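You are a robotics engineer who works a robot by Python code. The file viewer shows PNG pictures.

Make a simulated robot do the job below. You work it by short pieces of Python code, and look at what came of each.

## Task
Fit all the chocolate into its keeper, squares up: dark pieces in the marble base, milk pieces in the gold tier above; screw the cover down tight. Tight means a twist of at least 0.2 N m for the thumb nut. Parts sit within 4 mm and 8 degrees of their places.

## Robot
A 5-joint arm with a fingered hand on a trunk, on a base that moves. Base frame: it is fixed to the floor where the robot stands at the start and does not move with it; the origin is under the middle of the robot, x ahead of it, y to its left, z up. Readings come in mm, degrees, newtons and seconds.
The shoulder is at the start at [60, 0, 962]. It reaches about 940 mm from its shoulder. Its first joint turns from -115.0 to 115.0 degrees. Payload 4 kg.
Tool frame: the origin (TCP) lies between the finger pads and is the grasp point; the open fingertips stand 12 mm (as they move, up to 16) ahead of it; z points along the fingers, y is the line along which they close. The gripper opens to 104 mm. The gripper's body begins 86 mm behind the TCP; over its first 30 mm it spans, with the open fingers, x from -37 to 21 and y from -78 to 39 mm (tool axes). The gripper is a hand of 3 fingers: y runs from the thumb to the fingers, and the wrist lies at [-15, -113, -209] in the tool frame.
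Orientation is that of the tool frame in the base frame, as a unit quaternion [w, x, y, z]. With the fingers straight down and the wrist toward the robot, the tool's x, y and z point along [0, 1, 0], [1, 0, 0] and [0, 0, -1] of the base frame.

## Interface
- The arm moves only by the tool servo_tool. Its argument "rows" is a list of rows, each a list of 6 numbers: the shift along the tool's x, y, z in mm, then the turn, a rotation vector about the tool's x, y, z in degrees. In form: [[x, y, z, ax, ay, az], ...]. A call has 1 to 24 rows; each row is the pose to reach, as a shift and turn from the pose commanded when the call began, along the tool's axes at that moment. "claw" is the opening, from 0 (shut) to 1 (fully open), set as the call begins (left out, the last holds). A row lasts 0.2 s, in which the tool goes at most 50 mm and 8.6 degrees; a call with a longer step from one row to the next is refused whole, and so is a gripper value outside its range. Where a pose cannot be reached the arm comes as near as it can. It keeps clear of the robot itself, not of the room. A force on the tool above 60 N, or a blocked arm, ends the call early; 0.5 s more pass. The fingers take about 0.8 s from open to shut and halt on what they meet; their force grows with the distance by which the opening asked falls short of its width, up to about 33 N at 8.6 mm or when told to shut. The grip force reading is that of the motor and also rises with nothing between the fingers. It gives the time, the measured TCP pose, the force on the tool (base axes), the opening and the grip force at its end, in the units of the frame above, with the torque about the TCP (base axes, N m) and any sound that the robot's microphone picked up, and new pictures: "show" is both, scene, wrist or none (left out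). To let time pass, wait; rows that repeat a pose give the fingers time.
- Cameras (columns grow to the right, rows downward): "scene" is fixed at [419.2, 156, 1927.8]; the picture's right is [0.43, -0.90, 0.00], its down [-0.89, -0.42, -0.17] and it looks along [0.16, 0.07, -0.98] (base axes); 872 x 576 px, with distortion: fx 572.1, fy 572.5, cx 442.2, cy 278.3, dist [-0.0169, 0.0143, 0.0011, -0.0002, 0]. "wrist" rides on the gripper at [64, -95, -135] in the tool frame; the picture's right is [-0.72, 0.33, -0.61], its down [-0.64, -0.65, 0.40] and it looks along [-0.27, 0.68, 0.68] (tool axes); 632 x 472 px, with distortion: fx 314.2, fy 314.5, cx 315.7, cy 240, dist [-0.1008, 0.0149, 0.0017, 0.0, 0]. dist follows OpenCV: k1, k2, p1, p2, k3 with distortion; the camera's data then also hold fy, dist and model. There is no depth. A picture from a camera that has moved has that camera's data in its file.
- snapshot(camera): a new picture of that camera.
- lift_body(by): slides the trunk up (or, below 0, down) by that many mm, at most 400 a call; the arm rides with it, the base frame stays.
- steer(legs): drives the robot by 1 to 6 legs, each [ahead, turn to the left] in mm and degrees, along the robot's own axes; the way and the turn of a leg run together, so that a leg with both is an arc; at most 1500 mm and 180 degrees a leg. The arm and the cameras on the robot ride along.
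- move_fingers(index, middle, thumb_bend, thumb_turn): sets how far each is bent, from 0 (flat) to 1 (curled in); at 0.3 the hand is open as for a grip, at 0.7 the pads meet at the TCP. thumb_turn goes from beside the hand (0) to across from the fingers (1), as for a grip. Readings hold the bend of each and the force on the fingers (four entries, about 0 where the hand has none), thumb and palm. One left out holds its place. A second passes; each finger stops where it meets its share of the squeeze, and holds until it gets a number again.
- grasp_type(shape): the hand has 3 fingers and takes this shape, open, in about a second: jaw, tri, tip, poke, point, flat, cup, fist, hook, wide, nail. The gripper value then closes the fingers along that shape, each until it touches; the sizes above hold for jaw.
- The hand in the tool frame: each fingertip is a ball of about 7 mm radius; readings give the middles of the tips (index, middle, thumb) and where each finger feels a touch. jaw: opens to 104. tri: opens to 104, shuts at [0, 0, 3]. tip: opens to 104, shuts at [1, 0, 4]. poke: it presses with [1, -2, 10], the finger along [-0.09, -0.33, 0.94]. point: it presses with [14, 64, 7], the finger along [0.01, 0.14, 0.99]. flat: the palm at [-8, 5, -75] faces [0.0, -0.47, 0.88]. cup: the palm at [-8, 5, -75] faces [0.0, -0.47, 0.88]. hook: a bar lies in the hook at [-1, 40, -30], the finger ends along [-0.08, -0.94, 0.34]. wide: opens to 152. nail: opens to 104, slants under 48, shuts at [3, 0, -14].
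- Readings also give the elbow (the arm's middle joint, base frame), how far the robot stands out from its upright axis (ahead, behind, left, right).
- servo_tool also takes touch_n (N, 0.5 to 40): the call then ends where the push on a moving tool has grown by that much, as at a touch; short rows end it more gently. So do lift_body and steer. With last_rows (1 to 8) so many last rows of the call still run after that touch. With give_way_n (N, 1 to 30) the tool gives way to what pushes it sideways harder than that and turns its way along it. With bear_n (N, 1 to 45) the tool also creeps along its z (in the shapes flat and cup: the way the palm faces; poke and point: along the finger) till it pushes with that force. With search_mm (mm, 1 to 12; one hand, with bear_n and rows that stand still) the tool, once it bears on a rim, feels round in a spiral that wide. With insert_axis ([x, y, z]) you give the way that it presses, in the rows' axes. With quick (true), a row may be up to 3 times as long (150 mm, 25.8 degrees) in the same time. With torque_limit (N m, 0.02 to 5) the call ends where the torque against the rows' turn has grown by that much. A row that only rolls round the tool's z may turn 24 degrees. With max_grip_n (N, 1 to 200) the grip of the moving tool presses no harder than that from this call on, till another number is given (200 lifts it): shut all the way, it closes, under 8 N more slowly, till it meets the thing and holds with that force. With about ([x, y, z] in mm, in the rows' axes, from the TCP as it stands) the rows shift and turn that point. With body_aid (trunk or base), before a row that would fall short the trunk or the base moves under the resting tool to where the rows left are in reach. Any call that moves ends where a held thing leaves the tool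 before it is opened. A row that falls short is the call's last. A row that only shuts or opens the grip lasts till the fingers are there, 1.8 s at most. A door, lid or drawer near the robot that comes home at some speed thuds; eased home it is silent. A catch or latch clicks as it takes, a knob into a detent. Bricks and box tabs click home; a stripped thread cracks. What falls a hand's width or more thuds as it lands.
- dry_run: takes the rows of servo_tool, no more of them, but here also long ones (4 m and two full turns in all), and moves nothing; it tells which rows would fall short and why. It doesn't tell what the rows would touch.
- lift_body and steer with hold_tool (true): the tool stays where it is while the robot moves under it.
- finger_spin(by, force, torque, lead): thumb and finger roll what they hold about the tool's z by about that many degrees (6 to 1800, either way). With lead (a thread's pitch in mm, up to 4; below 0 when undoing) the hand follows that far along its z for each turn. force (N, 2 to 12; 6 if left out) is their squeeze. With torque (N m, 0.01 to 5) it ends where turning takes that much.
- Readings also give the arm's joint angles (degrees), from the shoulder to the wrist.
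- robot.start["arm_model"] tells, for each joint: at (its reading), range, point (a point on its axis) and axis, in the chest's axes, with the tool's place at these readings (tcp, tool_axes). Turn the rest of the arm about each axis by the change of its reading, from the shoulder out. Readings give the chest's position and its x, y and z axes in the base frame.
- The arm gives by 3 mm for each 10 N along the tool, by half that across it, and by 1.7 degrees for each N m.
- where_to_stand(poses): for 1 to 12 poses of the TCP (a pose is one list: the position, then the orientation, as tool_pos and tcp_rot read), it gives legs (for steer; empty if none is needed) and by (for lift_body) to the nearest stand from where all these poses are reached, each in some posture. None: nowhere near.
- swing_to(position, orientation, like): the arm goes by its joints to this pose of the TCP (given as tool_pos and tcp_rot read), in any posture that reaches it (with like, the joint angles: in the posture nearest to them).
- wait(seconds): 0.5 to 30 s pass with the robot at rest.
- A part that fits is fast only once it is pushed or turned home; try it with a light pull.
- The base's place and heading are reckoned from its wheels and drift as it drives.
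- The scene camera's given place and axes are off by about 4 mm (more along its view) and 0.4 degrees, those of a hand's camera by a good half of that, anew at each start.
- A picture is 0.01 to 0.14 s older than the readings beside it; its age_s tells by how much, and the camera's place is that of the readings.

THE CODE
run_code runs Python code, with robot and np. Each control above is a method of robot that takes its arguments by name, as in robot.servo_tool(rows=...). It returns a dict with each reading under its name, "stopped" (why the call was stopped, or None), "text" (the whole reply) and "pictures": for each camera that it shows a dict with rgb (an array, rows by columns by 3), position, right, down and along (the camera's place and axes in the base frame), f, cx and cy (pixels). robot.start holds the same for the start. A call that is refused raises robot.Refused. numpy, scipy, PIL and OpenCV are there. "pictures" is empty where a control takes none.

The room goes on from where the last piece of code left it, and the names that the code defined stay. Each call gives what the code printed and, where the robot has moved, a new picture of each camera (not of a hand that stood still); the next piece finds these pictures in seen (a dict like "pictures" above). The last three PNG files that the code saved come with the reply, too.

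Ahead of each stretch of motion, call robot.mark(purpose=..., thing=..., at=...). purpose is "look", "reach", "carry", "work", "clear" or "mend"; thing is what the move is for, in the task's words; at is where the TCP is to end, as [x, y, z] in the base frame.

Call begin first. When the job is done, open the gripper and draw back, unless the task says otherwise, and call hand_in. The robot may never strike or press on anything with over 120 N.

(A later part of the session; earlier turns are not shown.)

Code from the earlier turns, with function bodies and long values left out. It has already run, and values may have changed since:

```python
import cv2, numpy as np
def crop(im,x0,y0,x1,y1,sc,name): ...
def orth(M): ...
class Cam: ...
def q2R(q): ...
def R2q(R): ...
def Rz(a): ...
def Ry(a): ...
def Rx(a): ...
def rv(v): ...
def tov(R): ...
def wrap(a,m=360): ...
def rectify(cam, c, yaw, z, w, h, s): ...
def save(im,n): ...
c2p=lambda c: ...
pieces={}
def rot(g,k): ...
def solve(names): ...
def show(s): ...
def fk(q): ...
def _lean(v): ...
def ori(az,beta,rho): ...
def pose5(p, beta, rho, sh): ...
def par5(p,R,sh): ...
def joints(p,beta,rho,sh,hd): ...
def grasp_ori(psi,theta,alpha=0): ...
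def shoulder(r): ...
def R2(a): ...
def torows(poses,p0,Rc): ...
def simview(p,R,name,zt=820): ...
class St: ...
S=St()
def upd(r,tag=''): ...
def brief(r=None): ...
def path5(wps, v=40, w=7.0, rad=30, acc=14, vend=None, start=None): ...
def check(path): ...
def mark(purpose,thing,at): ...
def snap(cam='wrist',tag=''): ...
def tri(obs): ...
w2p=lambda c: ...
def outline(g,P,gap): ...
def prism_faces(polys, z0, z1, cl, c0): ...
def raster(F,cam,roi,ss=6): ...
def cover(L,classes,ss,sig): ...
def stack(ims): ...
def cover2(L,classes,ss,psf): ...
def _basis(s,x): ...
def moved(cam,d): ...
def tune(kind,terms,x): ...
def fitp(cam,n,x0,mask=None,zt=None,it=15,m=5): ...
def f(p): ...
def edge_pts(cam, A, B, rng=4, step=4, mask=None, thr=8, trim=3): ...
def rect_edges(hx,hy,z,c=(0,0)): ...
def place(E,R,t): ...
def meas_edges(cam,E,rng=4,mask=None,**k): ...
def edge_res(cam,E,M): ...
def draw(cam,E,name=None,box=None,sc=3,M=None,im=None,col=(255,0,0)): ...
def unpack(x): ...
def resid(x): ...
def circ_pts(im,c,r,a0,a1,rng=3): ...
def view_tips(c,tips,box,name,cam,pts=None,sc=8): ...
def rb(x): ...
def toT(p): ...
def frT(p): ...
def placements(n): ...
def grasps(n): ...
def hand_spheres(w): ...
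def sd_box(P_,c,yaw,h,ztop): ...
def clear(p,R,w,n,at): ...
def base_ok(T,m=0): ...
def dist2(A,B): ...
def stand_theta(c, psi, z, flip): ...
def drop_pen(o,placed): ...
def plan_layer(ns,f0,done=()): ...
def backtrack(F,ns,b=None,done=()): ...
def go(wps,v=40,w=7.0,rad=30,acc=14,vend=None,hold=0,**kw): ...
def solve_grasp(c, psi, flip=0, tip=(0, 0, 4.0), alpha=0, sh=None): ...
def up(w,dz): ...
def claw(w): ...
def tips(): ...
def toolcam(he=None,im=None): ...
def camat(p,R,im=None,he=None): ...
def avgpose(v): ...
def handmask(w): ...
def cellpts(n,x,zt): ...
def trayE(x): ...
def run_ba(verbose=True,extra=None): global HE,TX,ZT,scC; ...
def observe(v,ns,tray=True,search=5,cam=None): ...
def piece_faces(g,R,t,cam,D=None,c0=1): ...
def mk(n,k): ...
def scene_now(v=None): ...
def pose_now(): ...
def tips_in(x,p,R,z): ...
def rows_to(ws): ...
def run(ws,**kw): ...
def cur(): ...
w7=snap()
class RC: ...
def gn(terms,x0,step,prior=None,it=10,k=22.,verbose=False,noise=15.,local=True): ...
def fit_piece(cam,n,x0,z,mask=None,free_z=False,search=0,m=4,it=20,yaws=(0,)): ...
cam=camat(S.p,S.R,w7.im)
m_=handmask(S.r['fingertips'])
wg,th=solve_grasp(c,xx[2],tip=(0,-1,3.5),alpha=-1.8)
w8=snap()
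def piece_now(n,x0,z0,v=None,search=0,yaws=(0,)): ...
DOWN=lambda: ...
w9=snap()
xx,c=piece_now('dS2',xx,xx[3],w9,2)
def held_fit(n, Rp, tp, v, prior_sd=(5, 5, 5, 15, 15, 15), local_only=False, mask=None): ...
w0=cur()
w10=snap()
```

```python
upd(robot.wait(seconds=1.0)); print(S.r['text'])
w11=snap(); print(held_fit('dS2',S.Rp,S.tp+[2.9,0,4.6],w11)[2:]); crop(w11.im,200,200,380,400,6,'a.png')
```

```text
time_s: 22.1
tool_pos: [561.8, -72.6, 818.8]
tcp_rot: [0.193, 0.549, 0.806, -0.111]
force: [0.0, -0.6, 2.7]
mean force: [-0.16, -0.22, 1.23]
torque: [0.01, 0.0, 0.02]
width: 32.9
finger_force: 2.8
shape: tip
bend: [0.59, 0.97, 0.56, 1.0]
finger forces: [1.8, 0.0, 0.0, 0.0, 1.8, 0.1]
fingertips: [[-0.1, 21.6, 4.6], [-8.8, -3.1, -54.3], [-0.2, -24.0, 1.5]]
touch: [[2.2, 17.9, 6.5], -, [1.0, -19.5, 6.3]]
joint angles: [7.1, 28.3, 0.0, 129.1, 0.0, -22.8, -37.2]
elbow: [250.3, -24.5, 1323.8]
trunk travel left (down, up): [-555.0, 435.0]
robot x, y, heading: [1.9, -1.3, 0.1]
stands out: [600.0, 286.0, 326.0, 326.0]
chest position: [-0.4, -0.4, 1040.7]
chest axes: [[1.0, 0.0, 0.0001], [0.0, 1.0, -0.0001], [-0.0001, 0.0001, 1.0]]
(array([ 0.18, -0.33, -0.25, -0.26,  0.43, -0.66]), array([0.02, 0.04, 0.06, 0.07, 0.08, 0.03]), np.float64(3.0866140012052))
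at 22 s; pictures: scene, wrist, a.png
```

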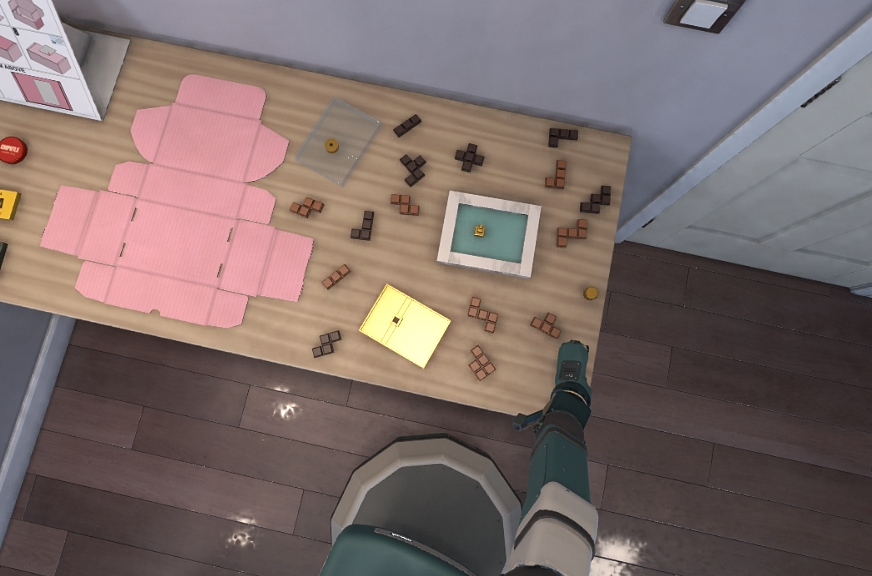

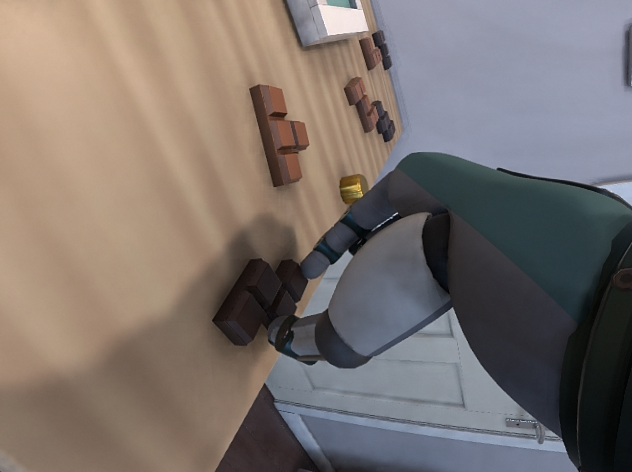

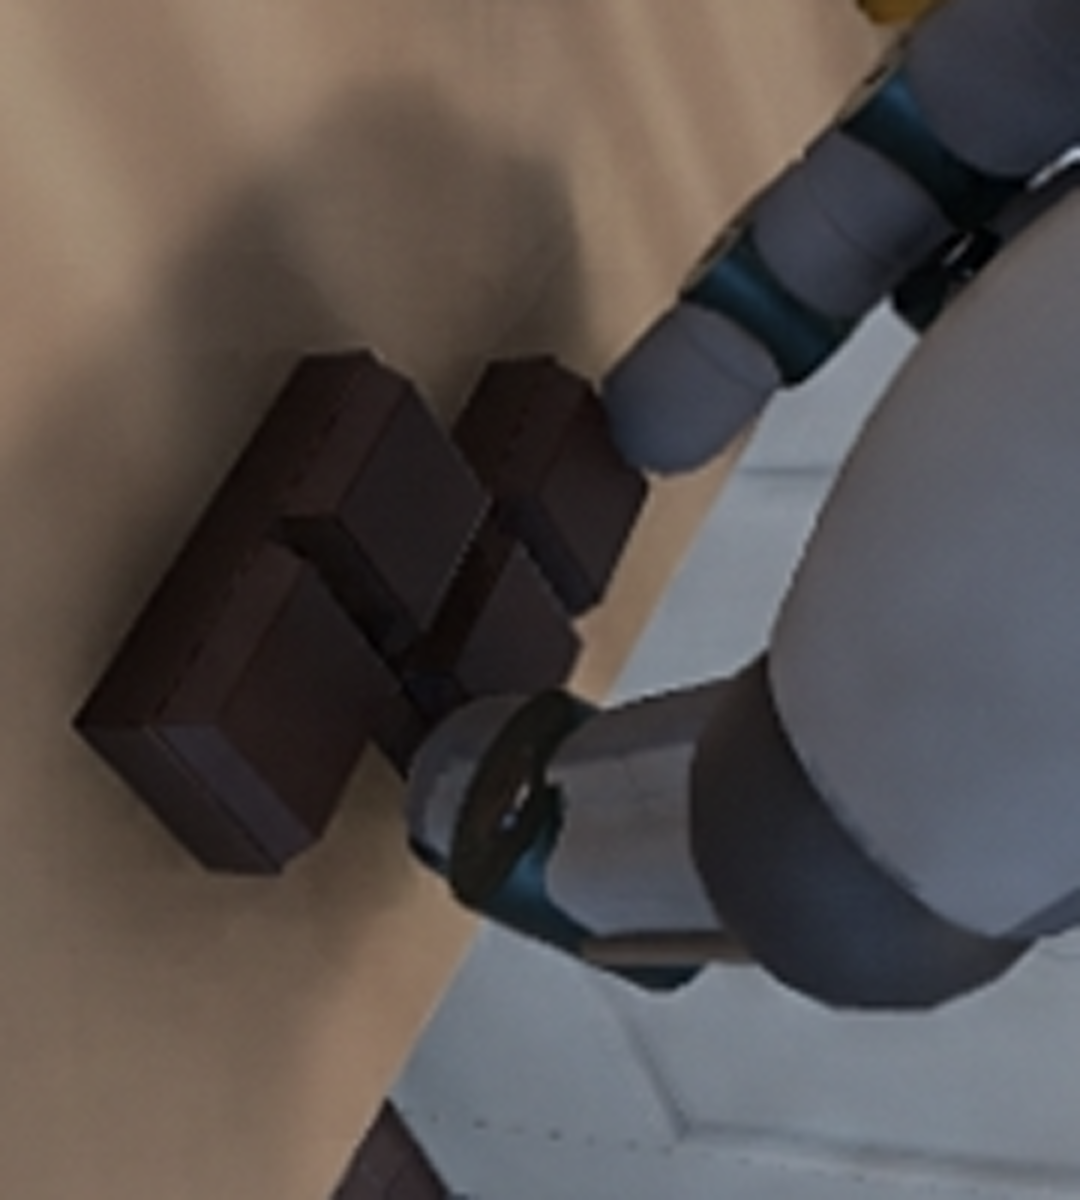

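```python
mark('mend','dark chocolate S piece',cur())
upd(robot.grasp_type(shape='nail')); print(S.r['fingertips'],S.r['width'])
run([cur()],claw=claw(47)); print(S.r['text'])
w12=snap(); crop(w12.im,200,170,420,420,5,'a.png')
```

```text
[[0.2, 56.8, 2.7], [-9.2, -3.1, -47.0], [-0.7, -56.1, 1.0]] 95.2
t 25.5 p [563.5, -72.1, 818.3] az -7.1 b 45.6 rho -37.3 oop 0.02 F [-0.3, 1.1, 0.2] w 47.5 ff 0.0 stop None base [1.9, -1.3, 0.1] ch [-0.3, -0.4, 1040.7]
time_s: 25.5
tool_pos: [563.5, -72.1, 818.3]
tcp_rot: [0.193, 0.549, 0.806, -0.111]
force: [-0.3, 1.1, 0.2]
mean force: [0.09, 0.05, 0.16]
torque: [0.01, 0.02, -0.03]
width: 47.5
finger_force: 0.0
shape: nail
bend: [0.61, 0.94, 0.39, 1.0]
finger forces: [0.0, 0.1, 0.1, 0.0, 0.0, 0.0]
fingertips: [[0.3, 30.0, -14.7], [-8.8, -3.4, -49.0], [1.6, -30.5, -13.4]]
joint angles: [7.1, 28.3, 0.0, 129.0, 0.0, -22.8, -37.2]
elbow: [251.6, -22.5, 1321.4]
joints allow a turn about the tool's z of: [0.0, 0.0]
trunk travel left (down, up): [-555.0, 435.0]
robot x, y, heading: [1.9, -1.3, 0.1]
stands out: [618.0, 286.0, 326.0, 326.0]
chest position: [-0.3, -0.4, 1040.7]
chest axes: [[1.0, 0.0, 0.0], [0.0, 1.0, -0.0001], [0.0, 0.0001, 1.0]]
at 26 s; pictures: scene, wrist, a.png
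```

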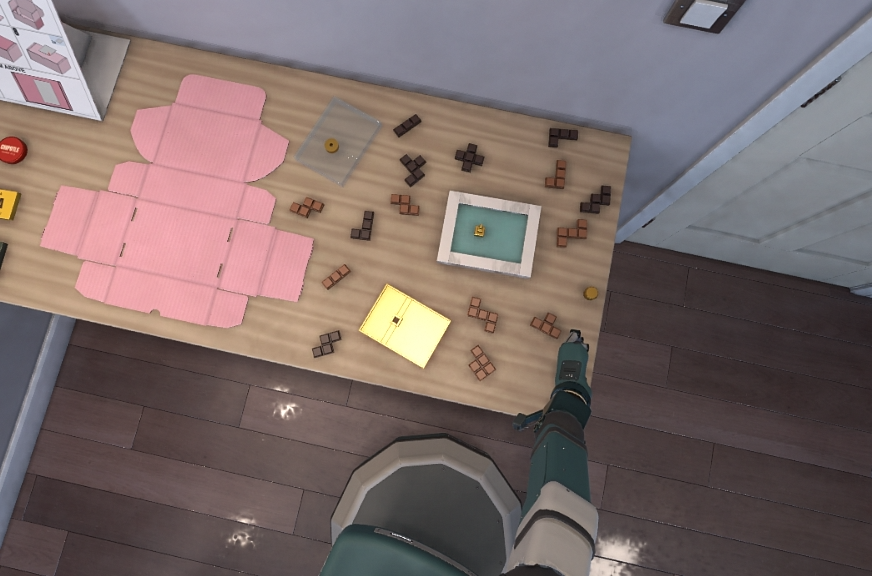

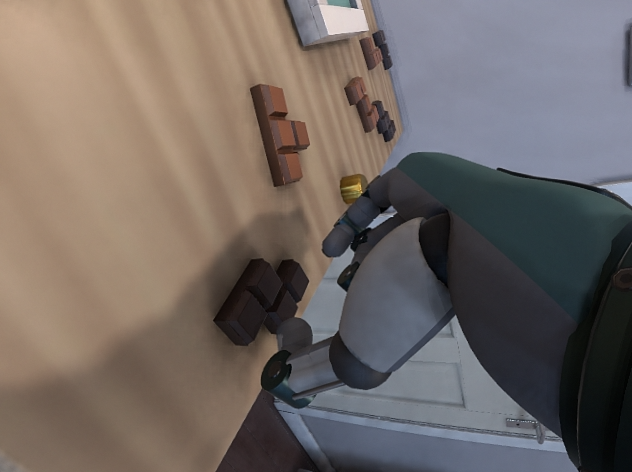

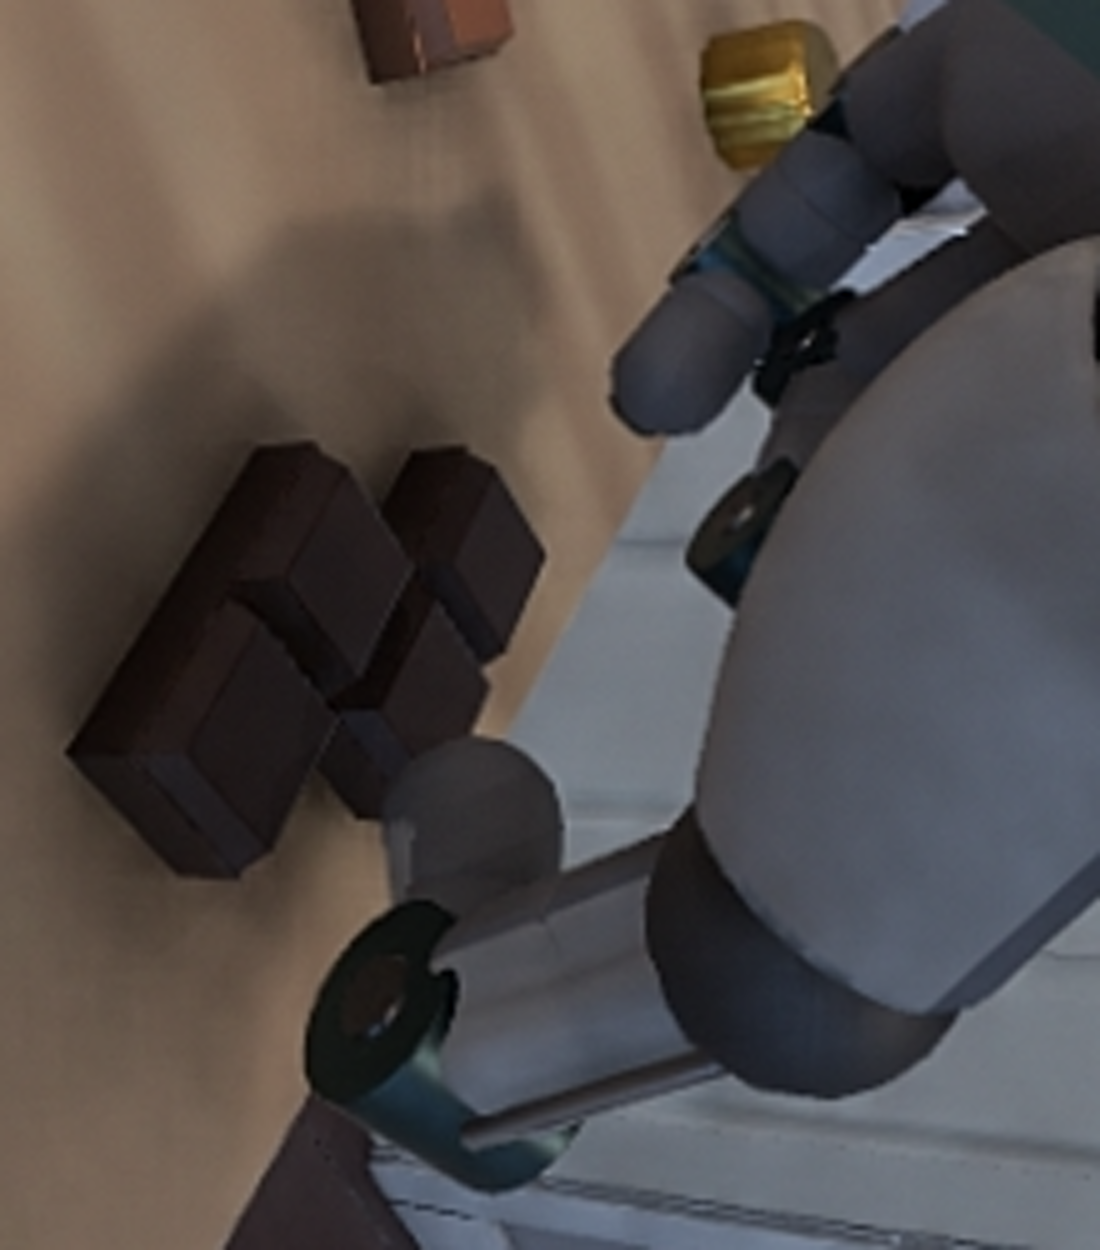

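```python
lib11=r'''
handmask_tip=handmask
def handmask(w):
    t=np.array(w)
    if t[0][2]>-6: return handmask_tip(w)
    c=toolcam(); m=np.zeros((472,632),np.uint8)
    cv2.fillPoly(m,[np.array([(632,200),(500,160),(408,146),(388,168),(366,190),(350,235),(341,262),(334,290),(335,335),(355,385),(385,385),(450,330),(480,400),(560,472),(632,472)])],1)
    def seg(a,b,r0,r1):
        for s in np.linspace(0,1,8):
            X=np.array(a)*(1-s)+np.array(b)*s; p=c.proj(X); cv2.circle(m,tuple(int(round(v)) for v in p),int(np.ceil((r0*(1-s)+r1*s)*c.f/((X-c.t)@c.R[:,2])+1.5)),1,-1)
    i=t[0]; th=t[2]; d=i+[1,18,-6]
    seg(i,d,7.6,9); seg(d,(4,d[1]+14,-42),9.5,10.5); seg((4,d[1]+14,-42),(6,50,-70),11,12)
    ip=th+[-1,-22,-5]; mp=np.array([0,ip[1]*.6-12,-50])
    seg(th,ip,8.3,9); seg(ip+[4,0,0],ip-[5,0,0],10.5,10.5); seg(ip,mp,10,11.5); seg(mp+[0,2,-6],(0,-24,-80),15,19)
    seg(t[1]+[0,14,8],t[1]+[0,30,4],10,10)
    return m==0
def showmask(v,name):
    o=v.im.copy(); o[~handmask(v.rd['fingertips']),0]=130; crop(o,200,170,420,420,4,name)
'''
open('lib11.py','w').write(lib11); exec(lib11); showmask(w12,'b.png')
xx,c=piece_now('dS2',xx,xx[3],w12,3); print(xx,c); print(tips_in(xx,S.p,S.R,xx[3]))
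c=np.r_[xx[:2]+R2(xx[2])@[-10,.5],xx[3]+9.0]
wg,th=solve_grasp(c,xx[2],tip=(0.8,-.3,-14),alpha=0.3); print(wg,th,cur())
mark('mend','dark chocolate S piece',wg)
w0=cur(); mid=up(wg,(w0-wg)[2]*.7)
run([w0+(mid-w0)*.5,mid,up(wg,8),up(wg,4),up(wg,2)]+[up(wg,d) for d in np.arange(1.2,-4,-.7)],touch_n=2.0)
w13=snap(); crop(w13.im,220,190,420,410,5,'a.png')
xx,c=piece_now('dS2',xx,xx[3],w13,2); print(xx,c); print(tips_in(xx,S.p,S.R,xx[3]))
```

```text
[572.05 -69.81  22.15 801.2 ] 3.02976942547369
[[ 20.79   7.62  31.21]
 [-13.71  14.41  64.94]
 [-39.61   8.48  27.48]]
[565.36 -79.28 797.9   43.61 -38.59] -25.481491021794756 [563.5  -72.1  818.3   45.6  -37.29]
t 28.3 p [563.4, -79.4, 795.5] az -7.8 b 43.7 rho -38.7 oop 0.07 F [-0.3, -0.6, 0.4] w 47.1 ff 0.0 stop stopped in row 11: the force on the tool changed by as much as was asked; the commanded pose now lies on the row's line, as far along as the tool got base [1.9, -1.3, 0.1] ch [-0.3, -0.4, 1040.7]
time_s: 28.3
tool_pos: [563.4, -79.4, 795.5]
tcp_rot: [0.182, 0.544, 0.81, -0.125]
force: [-0.3, -0.6, 0.4]
torque: [-0.02, 0.0, -0.01]
width: 47.1
finger_force: 0.0
shape: nail
bend: [0.6, 0.93, 0.39, 1.0]
finger forces: [0.4, 0.0, 0.0, 0.0, 0.0, 0.0]
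fingertips: [[1.5, 31.4, -14.0], [-8.8, -3.4, -49.0], [1.2, -30.8, -15.0]]
touch: [[3.5, 28.2, -6.4], -, -]
joint angles: [7.7, 32.0, 0.0, 126.9, 0.0, -22.4, -38.5]
elbow: [269.8, -31.2, 1308.1]
joints allow a turn about the tool's z of: [0.0, 0.0]
trunk travel left (down, up): [-555.0, 435.0]
robot x, y, heading: [1.9, -1.3, 0.1]
stands out: [622.0, 286.0, 326.0, 326.0]
chest position: [-0.3, -0.4, 1040.7]
chest axes: [[1.0, 0.0, 0.0], [0.0, 1.0, -0.0001], [0.0, 0.0001, 1.0]]
stopped in row 11: the force on the tool changed by as much as was asked; the commanded pose now lies on the row's line, as far along as the tool got
[569.87 -70.76  21.93 800.35] 3.0731588352508226
[[ 22.19   1.92   7.  ]
 [-12.47   7.54  43.18]
 [-40.01   1.81   8.31]]
at 28 s; pictures: scene, wrist, b.png, a.png
```

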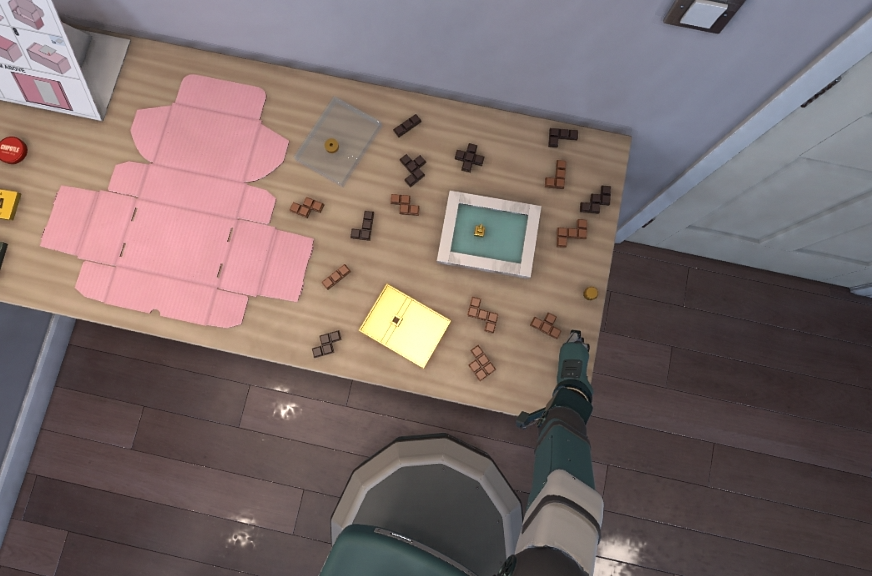

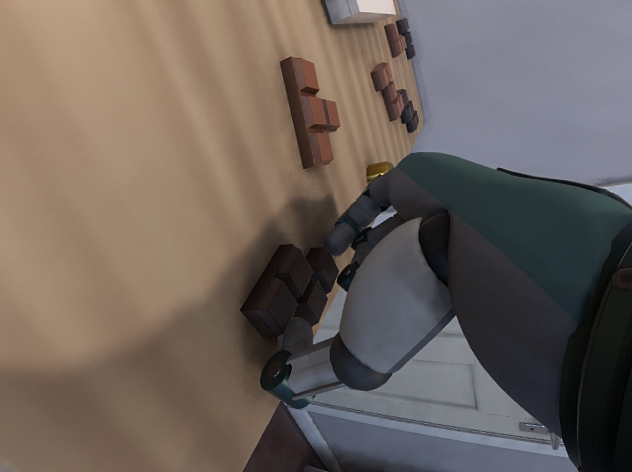

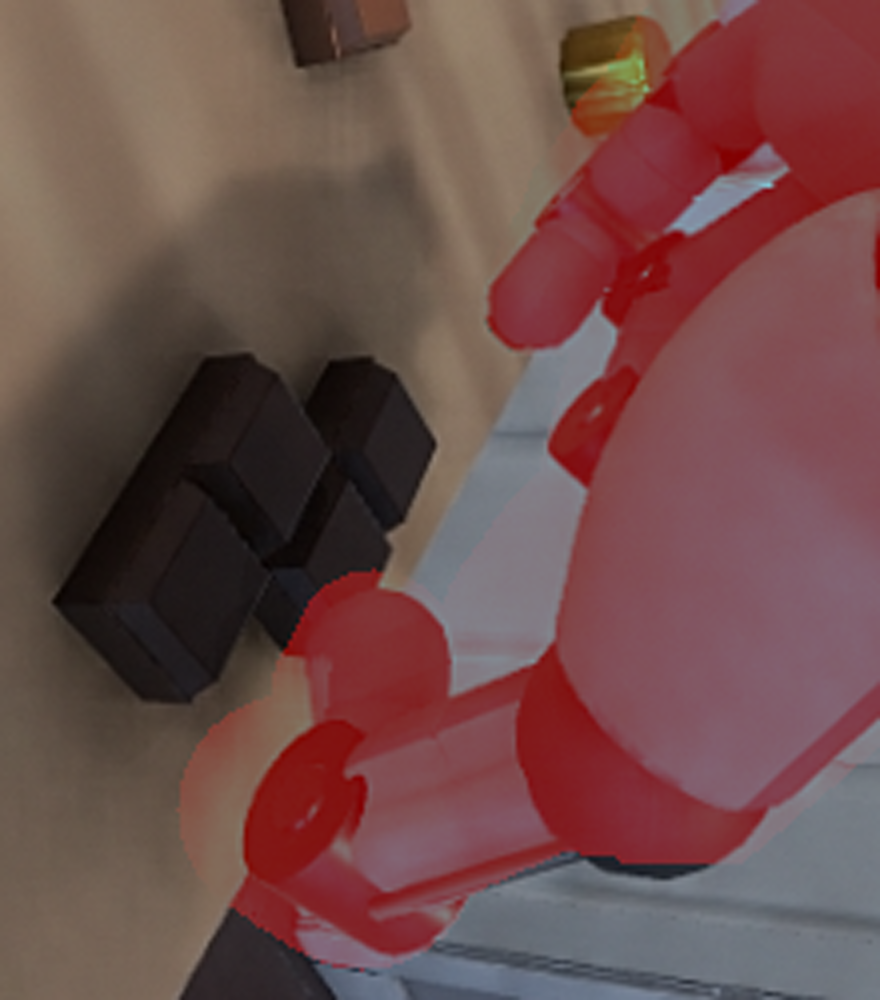

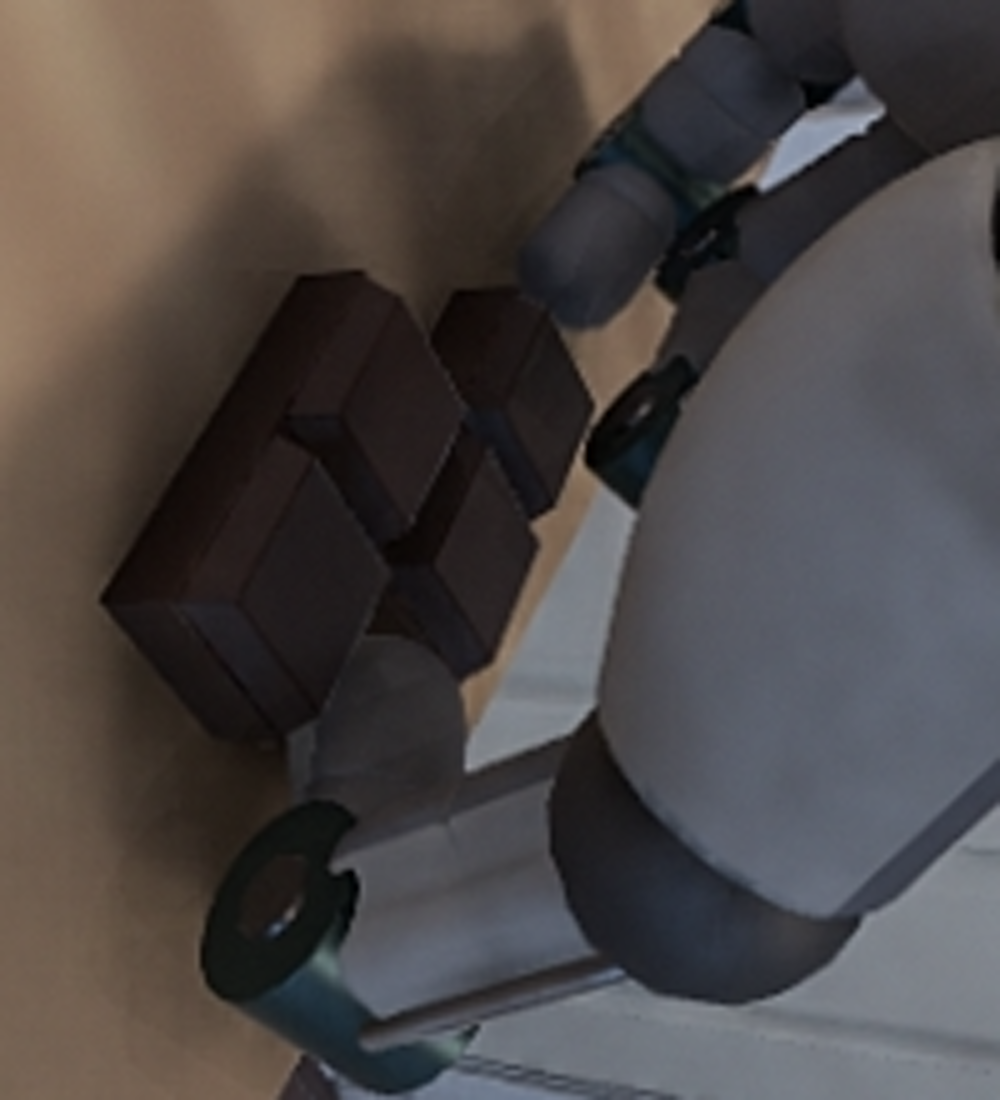

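```python
w0=cur(); w0[:2]+=R2(xx[2])@[-.8,-1]
run([w0]*2,bear_n=3,insert_axis=DOWN())
run([cur()]*3,claw=0,max_grip_n=5,bear_n=3,insert_axis=DOWN()); print(S.r['text'])
w14=snap(); xx,c=piece_now('dS2',xx,xx[3],w14,2); print(xx,c); print(tips_in(xx,S.p,S.R,xx[3]))
S.Rp=S.R.T@Rz(xx[2]); S.tp=S.R.T@(np.array([xx[0],xx[1],xx[3]])-S.p); print(held_fit('dS2',S.Rp,S.tp,w14)[2:])
mark('carry','dark chocolate S piece',up(cur(),8))
w0=cur(); run([up(w0,3),up(w0,8)]); print(S.r['text'])
w15=snap(); crop(w15.im,220,190,420,410,5,'a.png')
print(held_fit('dS2',S.Rp,S.tp,w15)[2:]); save(S.T.pic(S.fx,4),'b.png')
```

```text
t 29.0 p [564.0, -79.4, 796.6] az -7.6 b 43.8 rho -38.5 oop -0.31 F [0.8, 2.1, 5.4] w 46.5 ff 0.1 stop None base [1.9, -1.3, 0.1] ch [-0.5, -0.3, 1040.8]
t 30.1 p [562.5, -80.1, 795.7] az -7.8 b 43.5 rho -38.6 oop -0.07 F [0.8, 0.7, 1.7] w 36.4 ff 4.6 stop None base [1.9, -1.3, 0.1] ch [-0.3, -0.4, 1040.7]
time_s: 30.1
tool_pos: [562.5, -80.1, 795.7]
tcp_rot: [0.181, 0.545, 0.809, -0.126]
force: [0.8, 0.7, 1.7]
mean force: [0.88, 0.47, 3.08]
torque: [-0.01, 0.0, -0.03]
width: 36.4
finger_force: 4.6
shape: nail
bend: [0.68, 0.95, 0.46, 1.0]
finger forces: [3.7, 0.0, 0.1, 0.0, 1.9, 0.1]
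fingertips: [[2.1, 24.5, -14.7], [-9.6, -3.7, -49.6], [0.8, -25.2, -14.5]]
touch: [[2.4, 20.3, -11.0], -, [2.0, -19.7, -13.1]]
joint angles: [7.9, 32.0, 0.0, 127.0, 0.0, -22.6, -38.6]
elbow: [269.2, -28.8, 1308.5]
joints allow a turn about the tool's z of: [0.0, 0.0]
trunk travel left (down, up): [-555.0, 435.0]
robot x, y, heading: [1.9, -1.3, 0.1]
stands out: [618.0, 286.0, 326.0, 326.0]
chest position: [-0.3, -0.4, 1040.7]
chest axes: [[1.0, -0.0001, 0.0], [0.0001, 1.0, -0.0001], [0.0, 0.0001, 1.0]]
[568.47 -70.1   22.85 800.87] 3.127166521319462
[[ 15.32   0.95   7.03]
 [-12.57   5.83  43.76]
 [-34.39   0.45   7.74]]
(array([ 0.37, -0.69, -0.44,  0.59,  0.23, -0.18]), array([0.05, 0.05, 0.05, 0.06, 0.1 , 0.05]), np.float64(3.12365069015106))
t 30.9 p [562.1, -79.9, 802.3] az -7.8 b 43.4 rho -38.5 oop -0.04 F [0.4, 0.6, 0.4] w 34.9 ff 3.3 stop None base [1.9, -1.3, 0.1] ch [-0.4, -0.4, 1040.7]
time_s: 30.9
tool_pos: [562.1, -79.9, 802.3]
tcp_rot: [0.18, 0.545, 0.809, -0.126]
force: [0.4, 0.6, 0.4]
torque: [0.0, 0.01, 0.01]
width: 34.9
finger_force: 3.3
shape: nail
bend: [0.68, 0.98, 0.48, 1.0]
finger forces: [3.3, 0.1, 0.0, 0.0, 3.2, 0.1]
fingertips: [[1.7, 24.5, -14.0], [-9.1, -4.2, -55.3], [1.9, -26.2, -14.7]]
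touch: [[1.4, 19.2, -13.4], -, [-0.8, -19.9, -10.2]]
joint angles: [7.9, 30.9, 0.0, 127.2, 0.0, -21.6, -38.7]
elbow: [266.4, -28.3, 1314.4]
joints allow a turn about the tool's z of: [0.0, 0.0]
trunk travel left (down, up): [-555.0, 435.0]
robot x, y, heading: [1.9, -1.3, 0.1]
stands out: [618.0, 286.0, 326.0, 326.0]
chest position: [-0.4, -0.4, 1040.7]
chest axes: [[1.0, 0.0, 0.0001], [0.0, 1.0, -0.0001], [-0.0001, 0.0001, 1.0]]
(array([-0.25,  0.24,  1.13, -1.61, -3.37,  1.99]), array([0.05, 0.05, 0.05, 0.07, 0.09, 0.04]), np.float64(3.046203422595254))
at 31 s; pictures: scene, wrist, a.png, b.png
```

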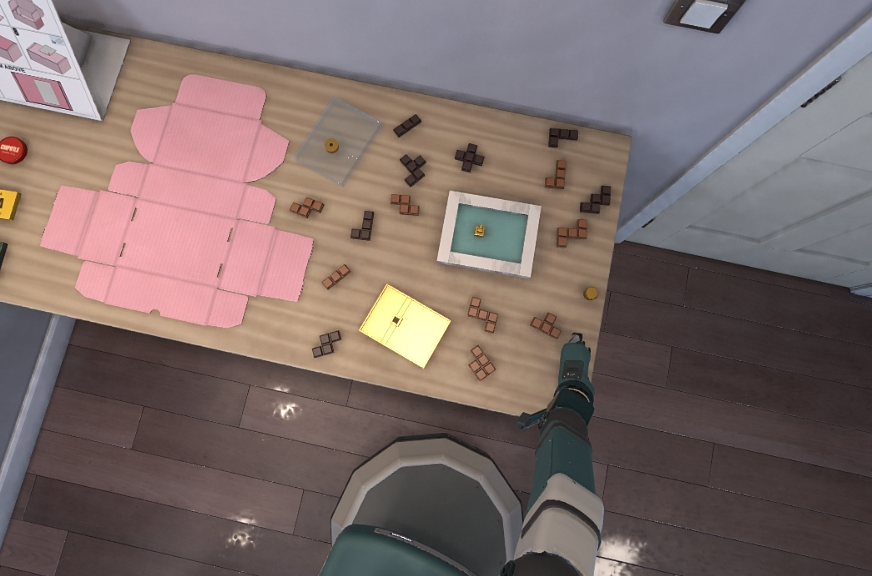

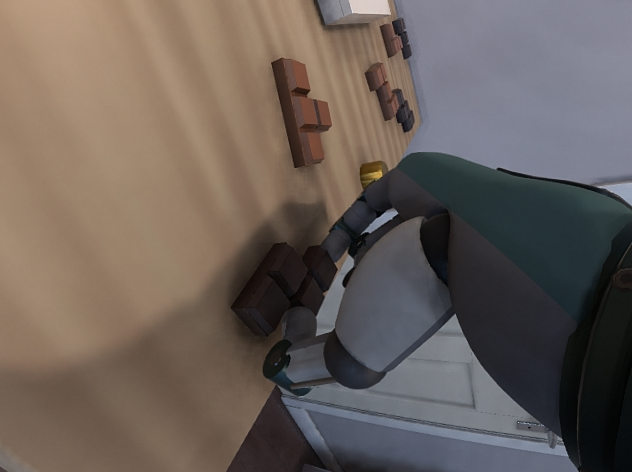

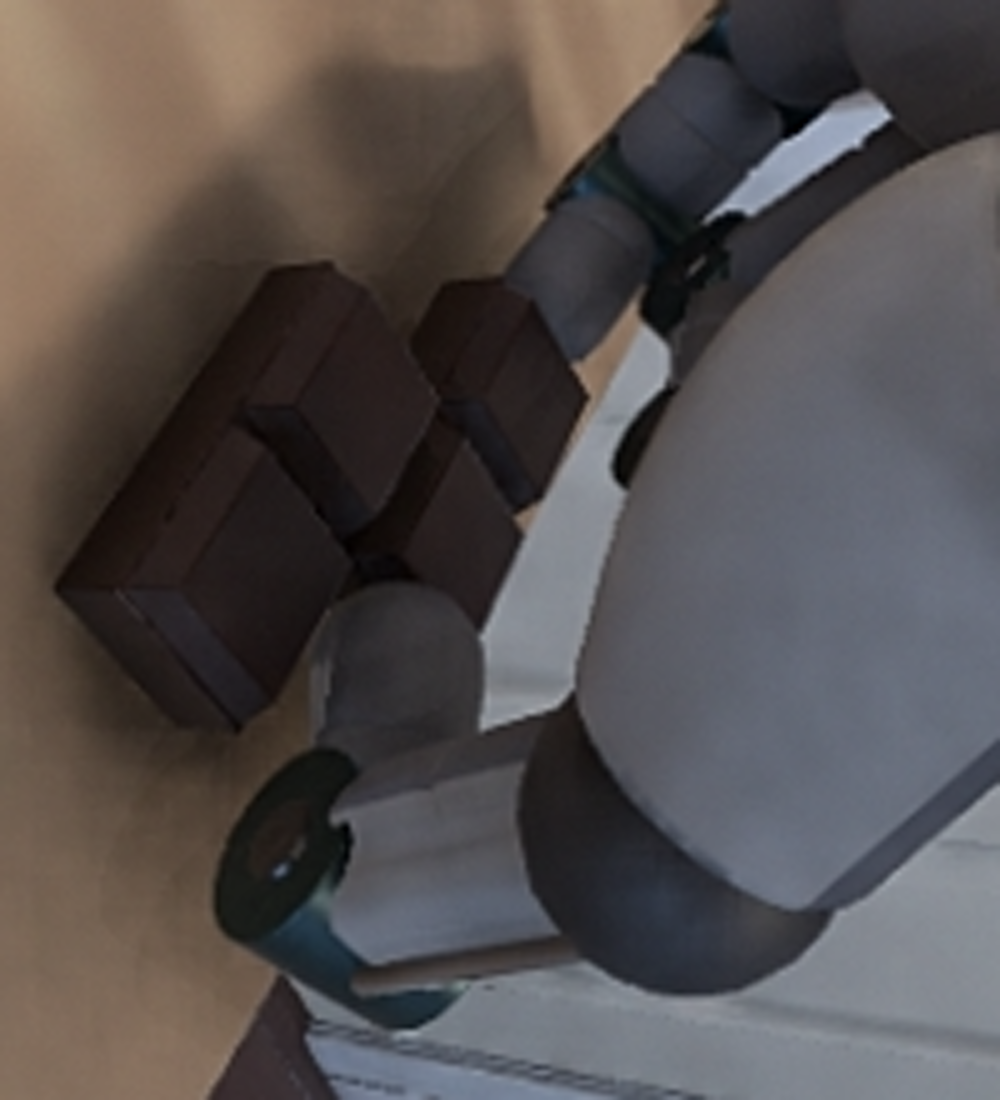

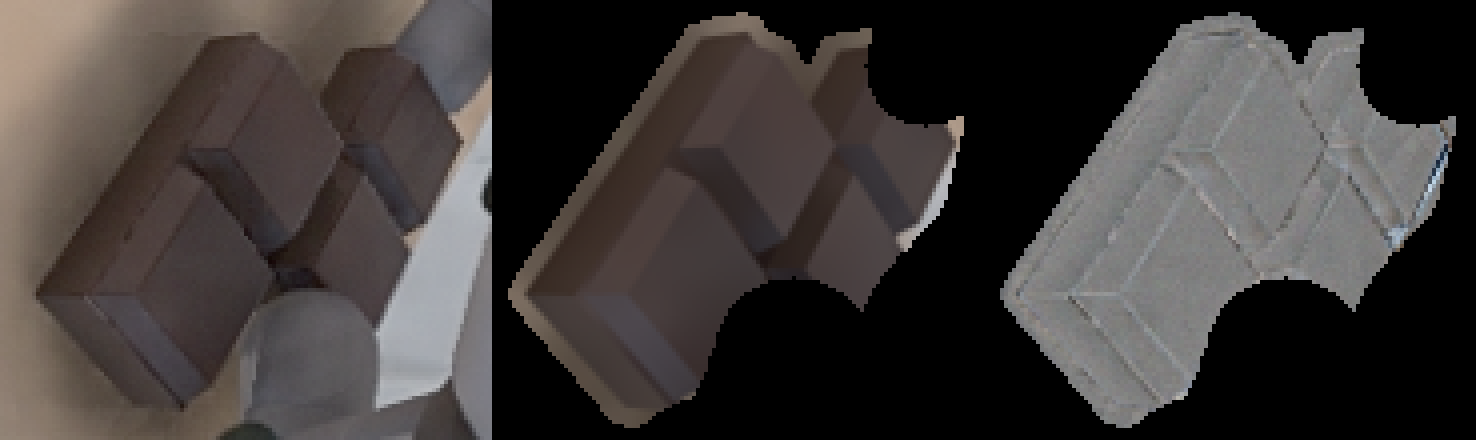

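```python
def held_fit(n,Rp,tp,v,prior_sd=(5,5,5,15,15,15),local_only=False,mask=None):
    cam=toolcam(None,v.im); g=pieces[n]['g']; m_=handmask(v.rd['fingertips']) if mask is None else mask
    P0=np.array([1.5,0,-14.3]) if v.rd['shape']=='nail' else np.array([0,0,4.]); pose=lambda x:(rv(x[3:])@Rp,rv(x[3:])@(tp-P0)+P0+x[:3])
    f=lambda x,c: piece_faces(g,*pose(x),c); x=np.zeros(6); st=[.2,.2,.2,.5,.5,.5]; pr=lambda x:x/np.array(prior_sd)
    if not local_only: x,sd,c=gn([(RC(cam,f,x,mask=m_,m=5),list(range(6)))],x,st,it=12,prior=pr,local=False)
    for rep in range(2):
        T=RC(cam,f,x,mask=m_); x,sd,c=gn([(T,list(range(6)))],x,st,it=15,prior=pr)
    S.T=T; S.fx=x; return (*pose(x),x,sd,c)
def tips_piece(Rp,tp): return (tips()-tp)@Rp
for v in (w14,w15): print(held_fit('dS2',S.Rp,S.tp,v)[2:])
upd(robot.wait(seconds=2.0)); print(S.r['text'])
w16=snap(); a=held_fit('dS2',S.Rp,S.tp,w16); print(a[2:]); print(tips_piece(*a[:2])); crop(w16.im,220,190,420,410,5,'a.png')
```

```text
(array([ 0.21, -0.25, -0.17,  0.36,  0.31, -0.19]), array([0.03, 0.06, 0.06, 0.09, 0.11, 0.04]), np.float64(3.0918296440141733))
(array([ 0.97, -0.35,  1.13, -1.46, -3.26,  1.9 ]), array([0.03, 0.04, 0.05, 0.08, 0.08, 0.03]), np.float64(3.066327847773615))
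time_s: 32.9
tool_pos: [562.4, -80.0, 802.3]
tcp_rot: [0.18, 0.545, 0.809, -0.126]
force: [0.3, -0.1, -0.7]
mean force: [-0.04, 0.05, -0.12]
torque: [0.02, -0.02, 0.02]
width: 34.9
finger_force: 3.3
shape: nail
bend: [0.68, 0.98, 0.48, 1.0]
finger forces: [3.3, 0.0, 0.0, 0.0, 3.2, 0.0]
fingertips: [[1.7, 24.5, -14.0], [-8.2, -2.8, -53.8], [1.9, -26.2, -14.7]]
touch: [[1.8, 19.0, -13.4], -, [0.3, -19.7, -9.4]]
joint angles: [7.9, 30.9, 0.0, 127.1, 0.0, -21.6, -38.7]
elbow: [266.4, -28.3, 1314.4]
trunk travel left (down, up): [-555.0, 435.0]
robot x, y, heading: [1.9, -1.3, 0.1]
stands out: [618.0, 286.0, 326.0, 326.0]
chest position: [-0.2, -0.4, 1040.7]
chest axes: [[1.0, 0.0, -0.0001], [0.0, 1.0, -0.0001], [0.0001, 0.0001, 1.0]]
(array([ 0.96, -0.35,  1.12, -1.49, -3.16,  1.74]), array([0.03, 0.06, 0.06, 0.08, 0.08, 0.04]), np.float64(2.9209305104257934))
[[ 15.68   0.28   7.08]
 [ -9.88   6.16  48.79]
 [-34.95   0.62   9.81]]
at 33 s; pictures: scene, wrist, a.png
```

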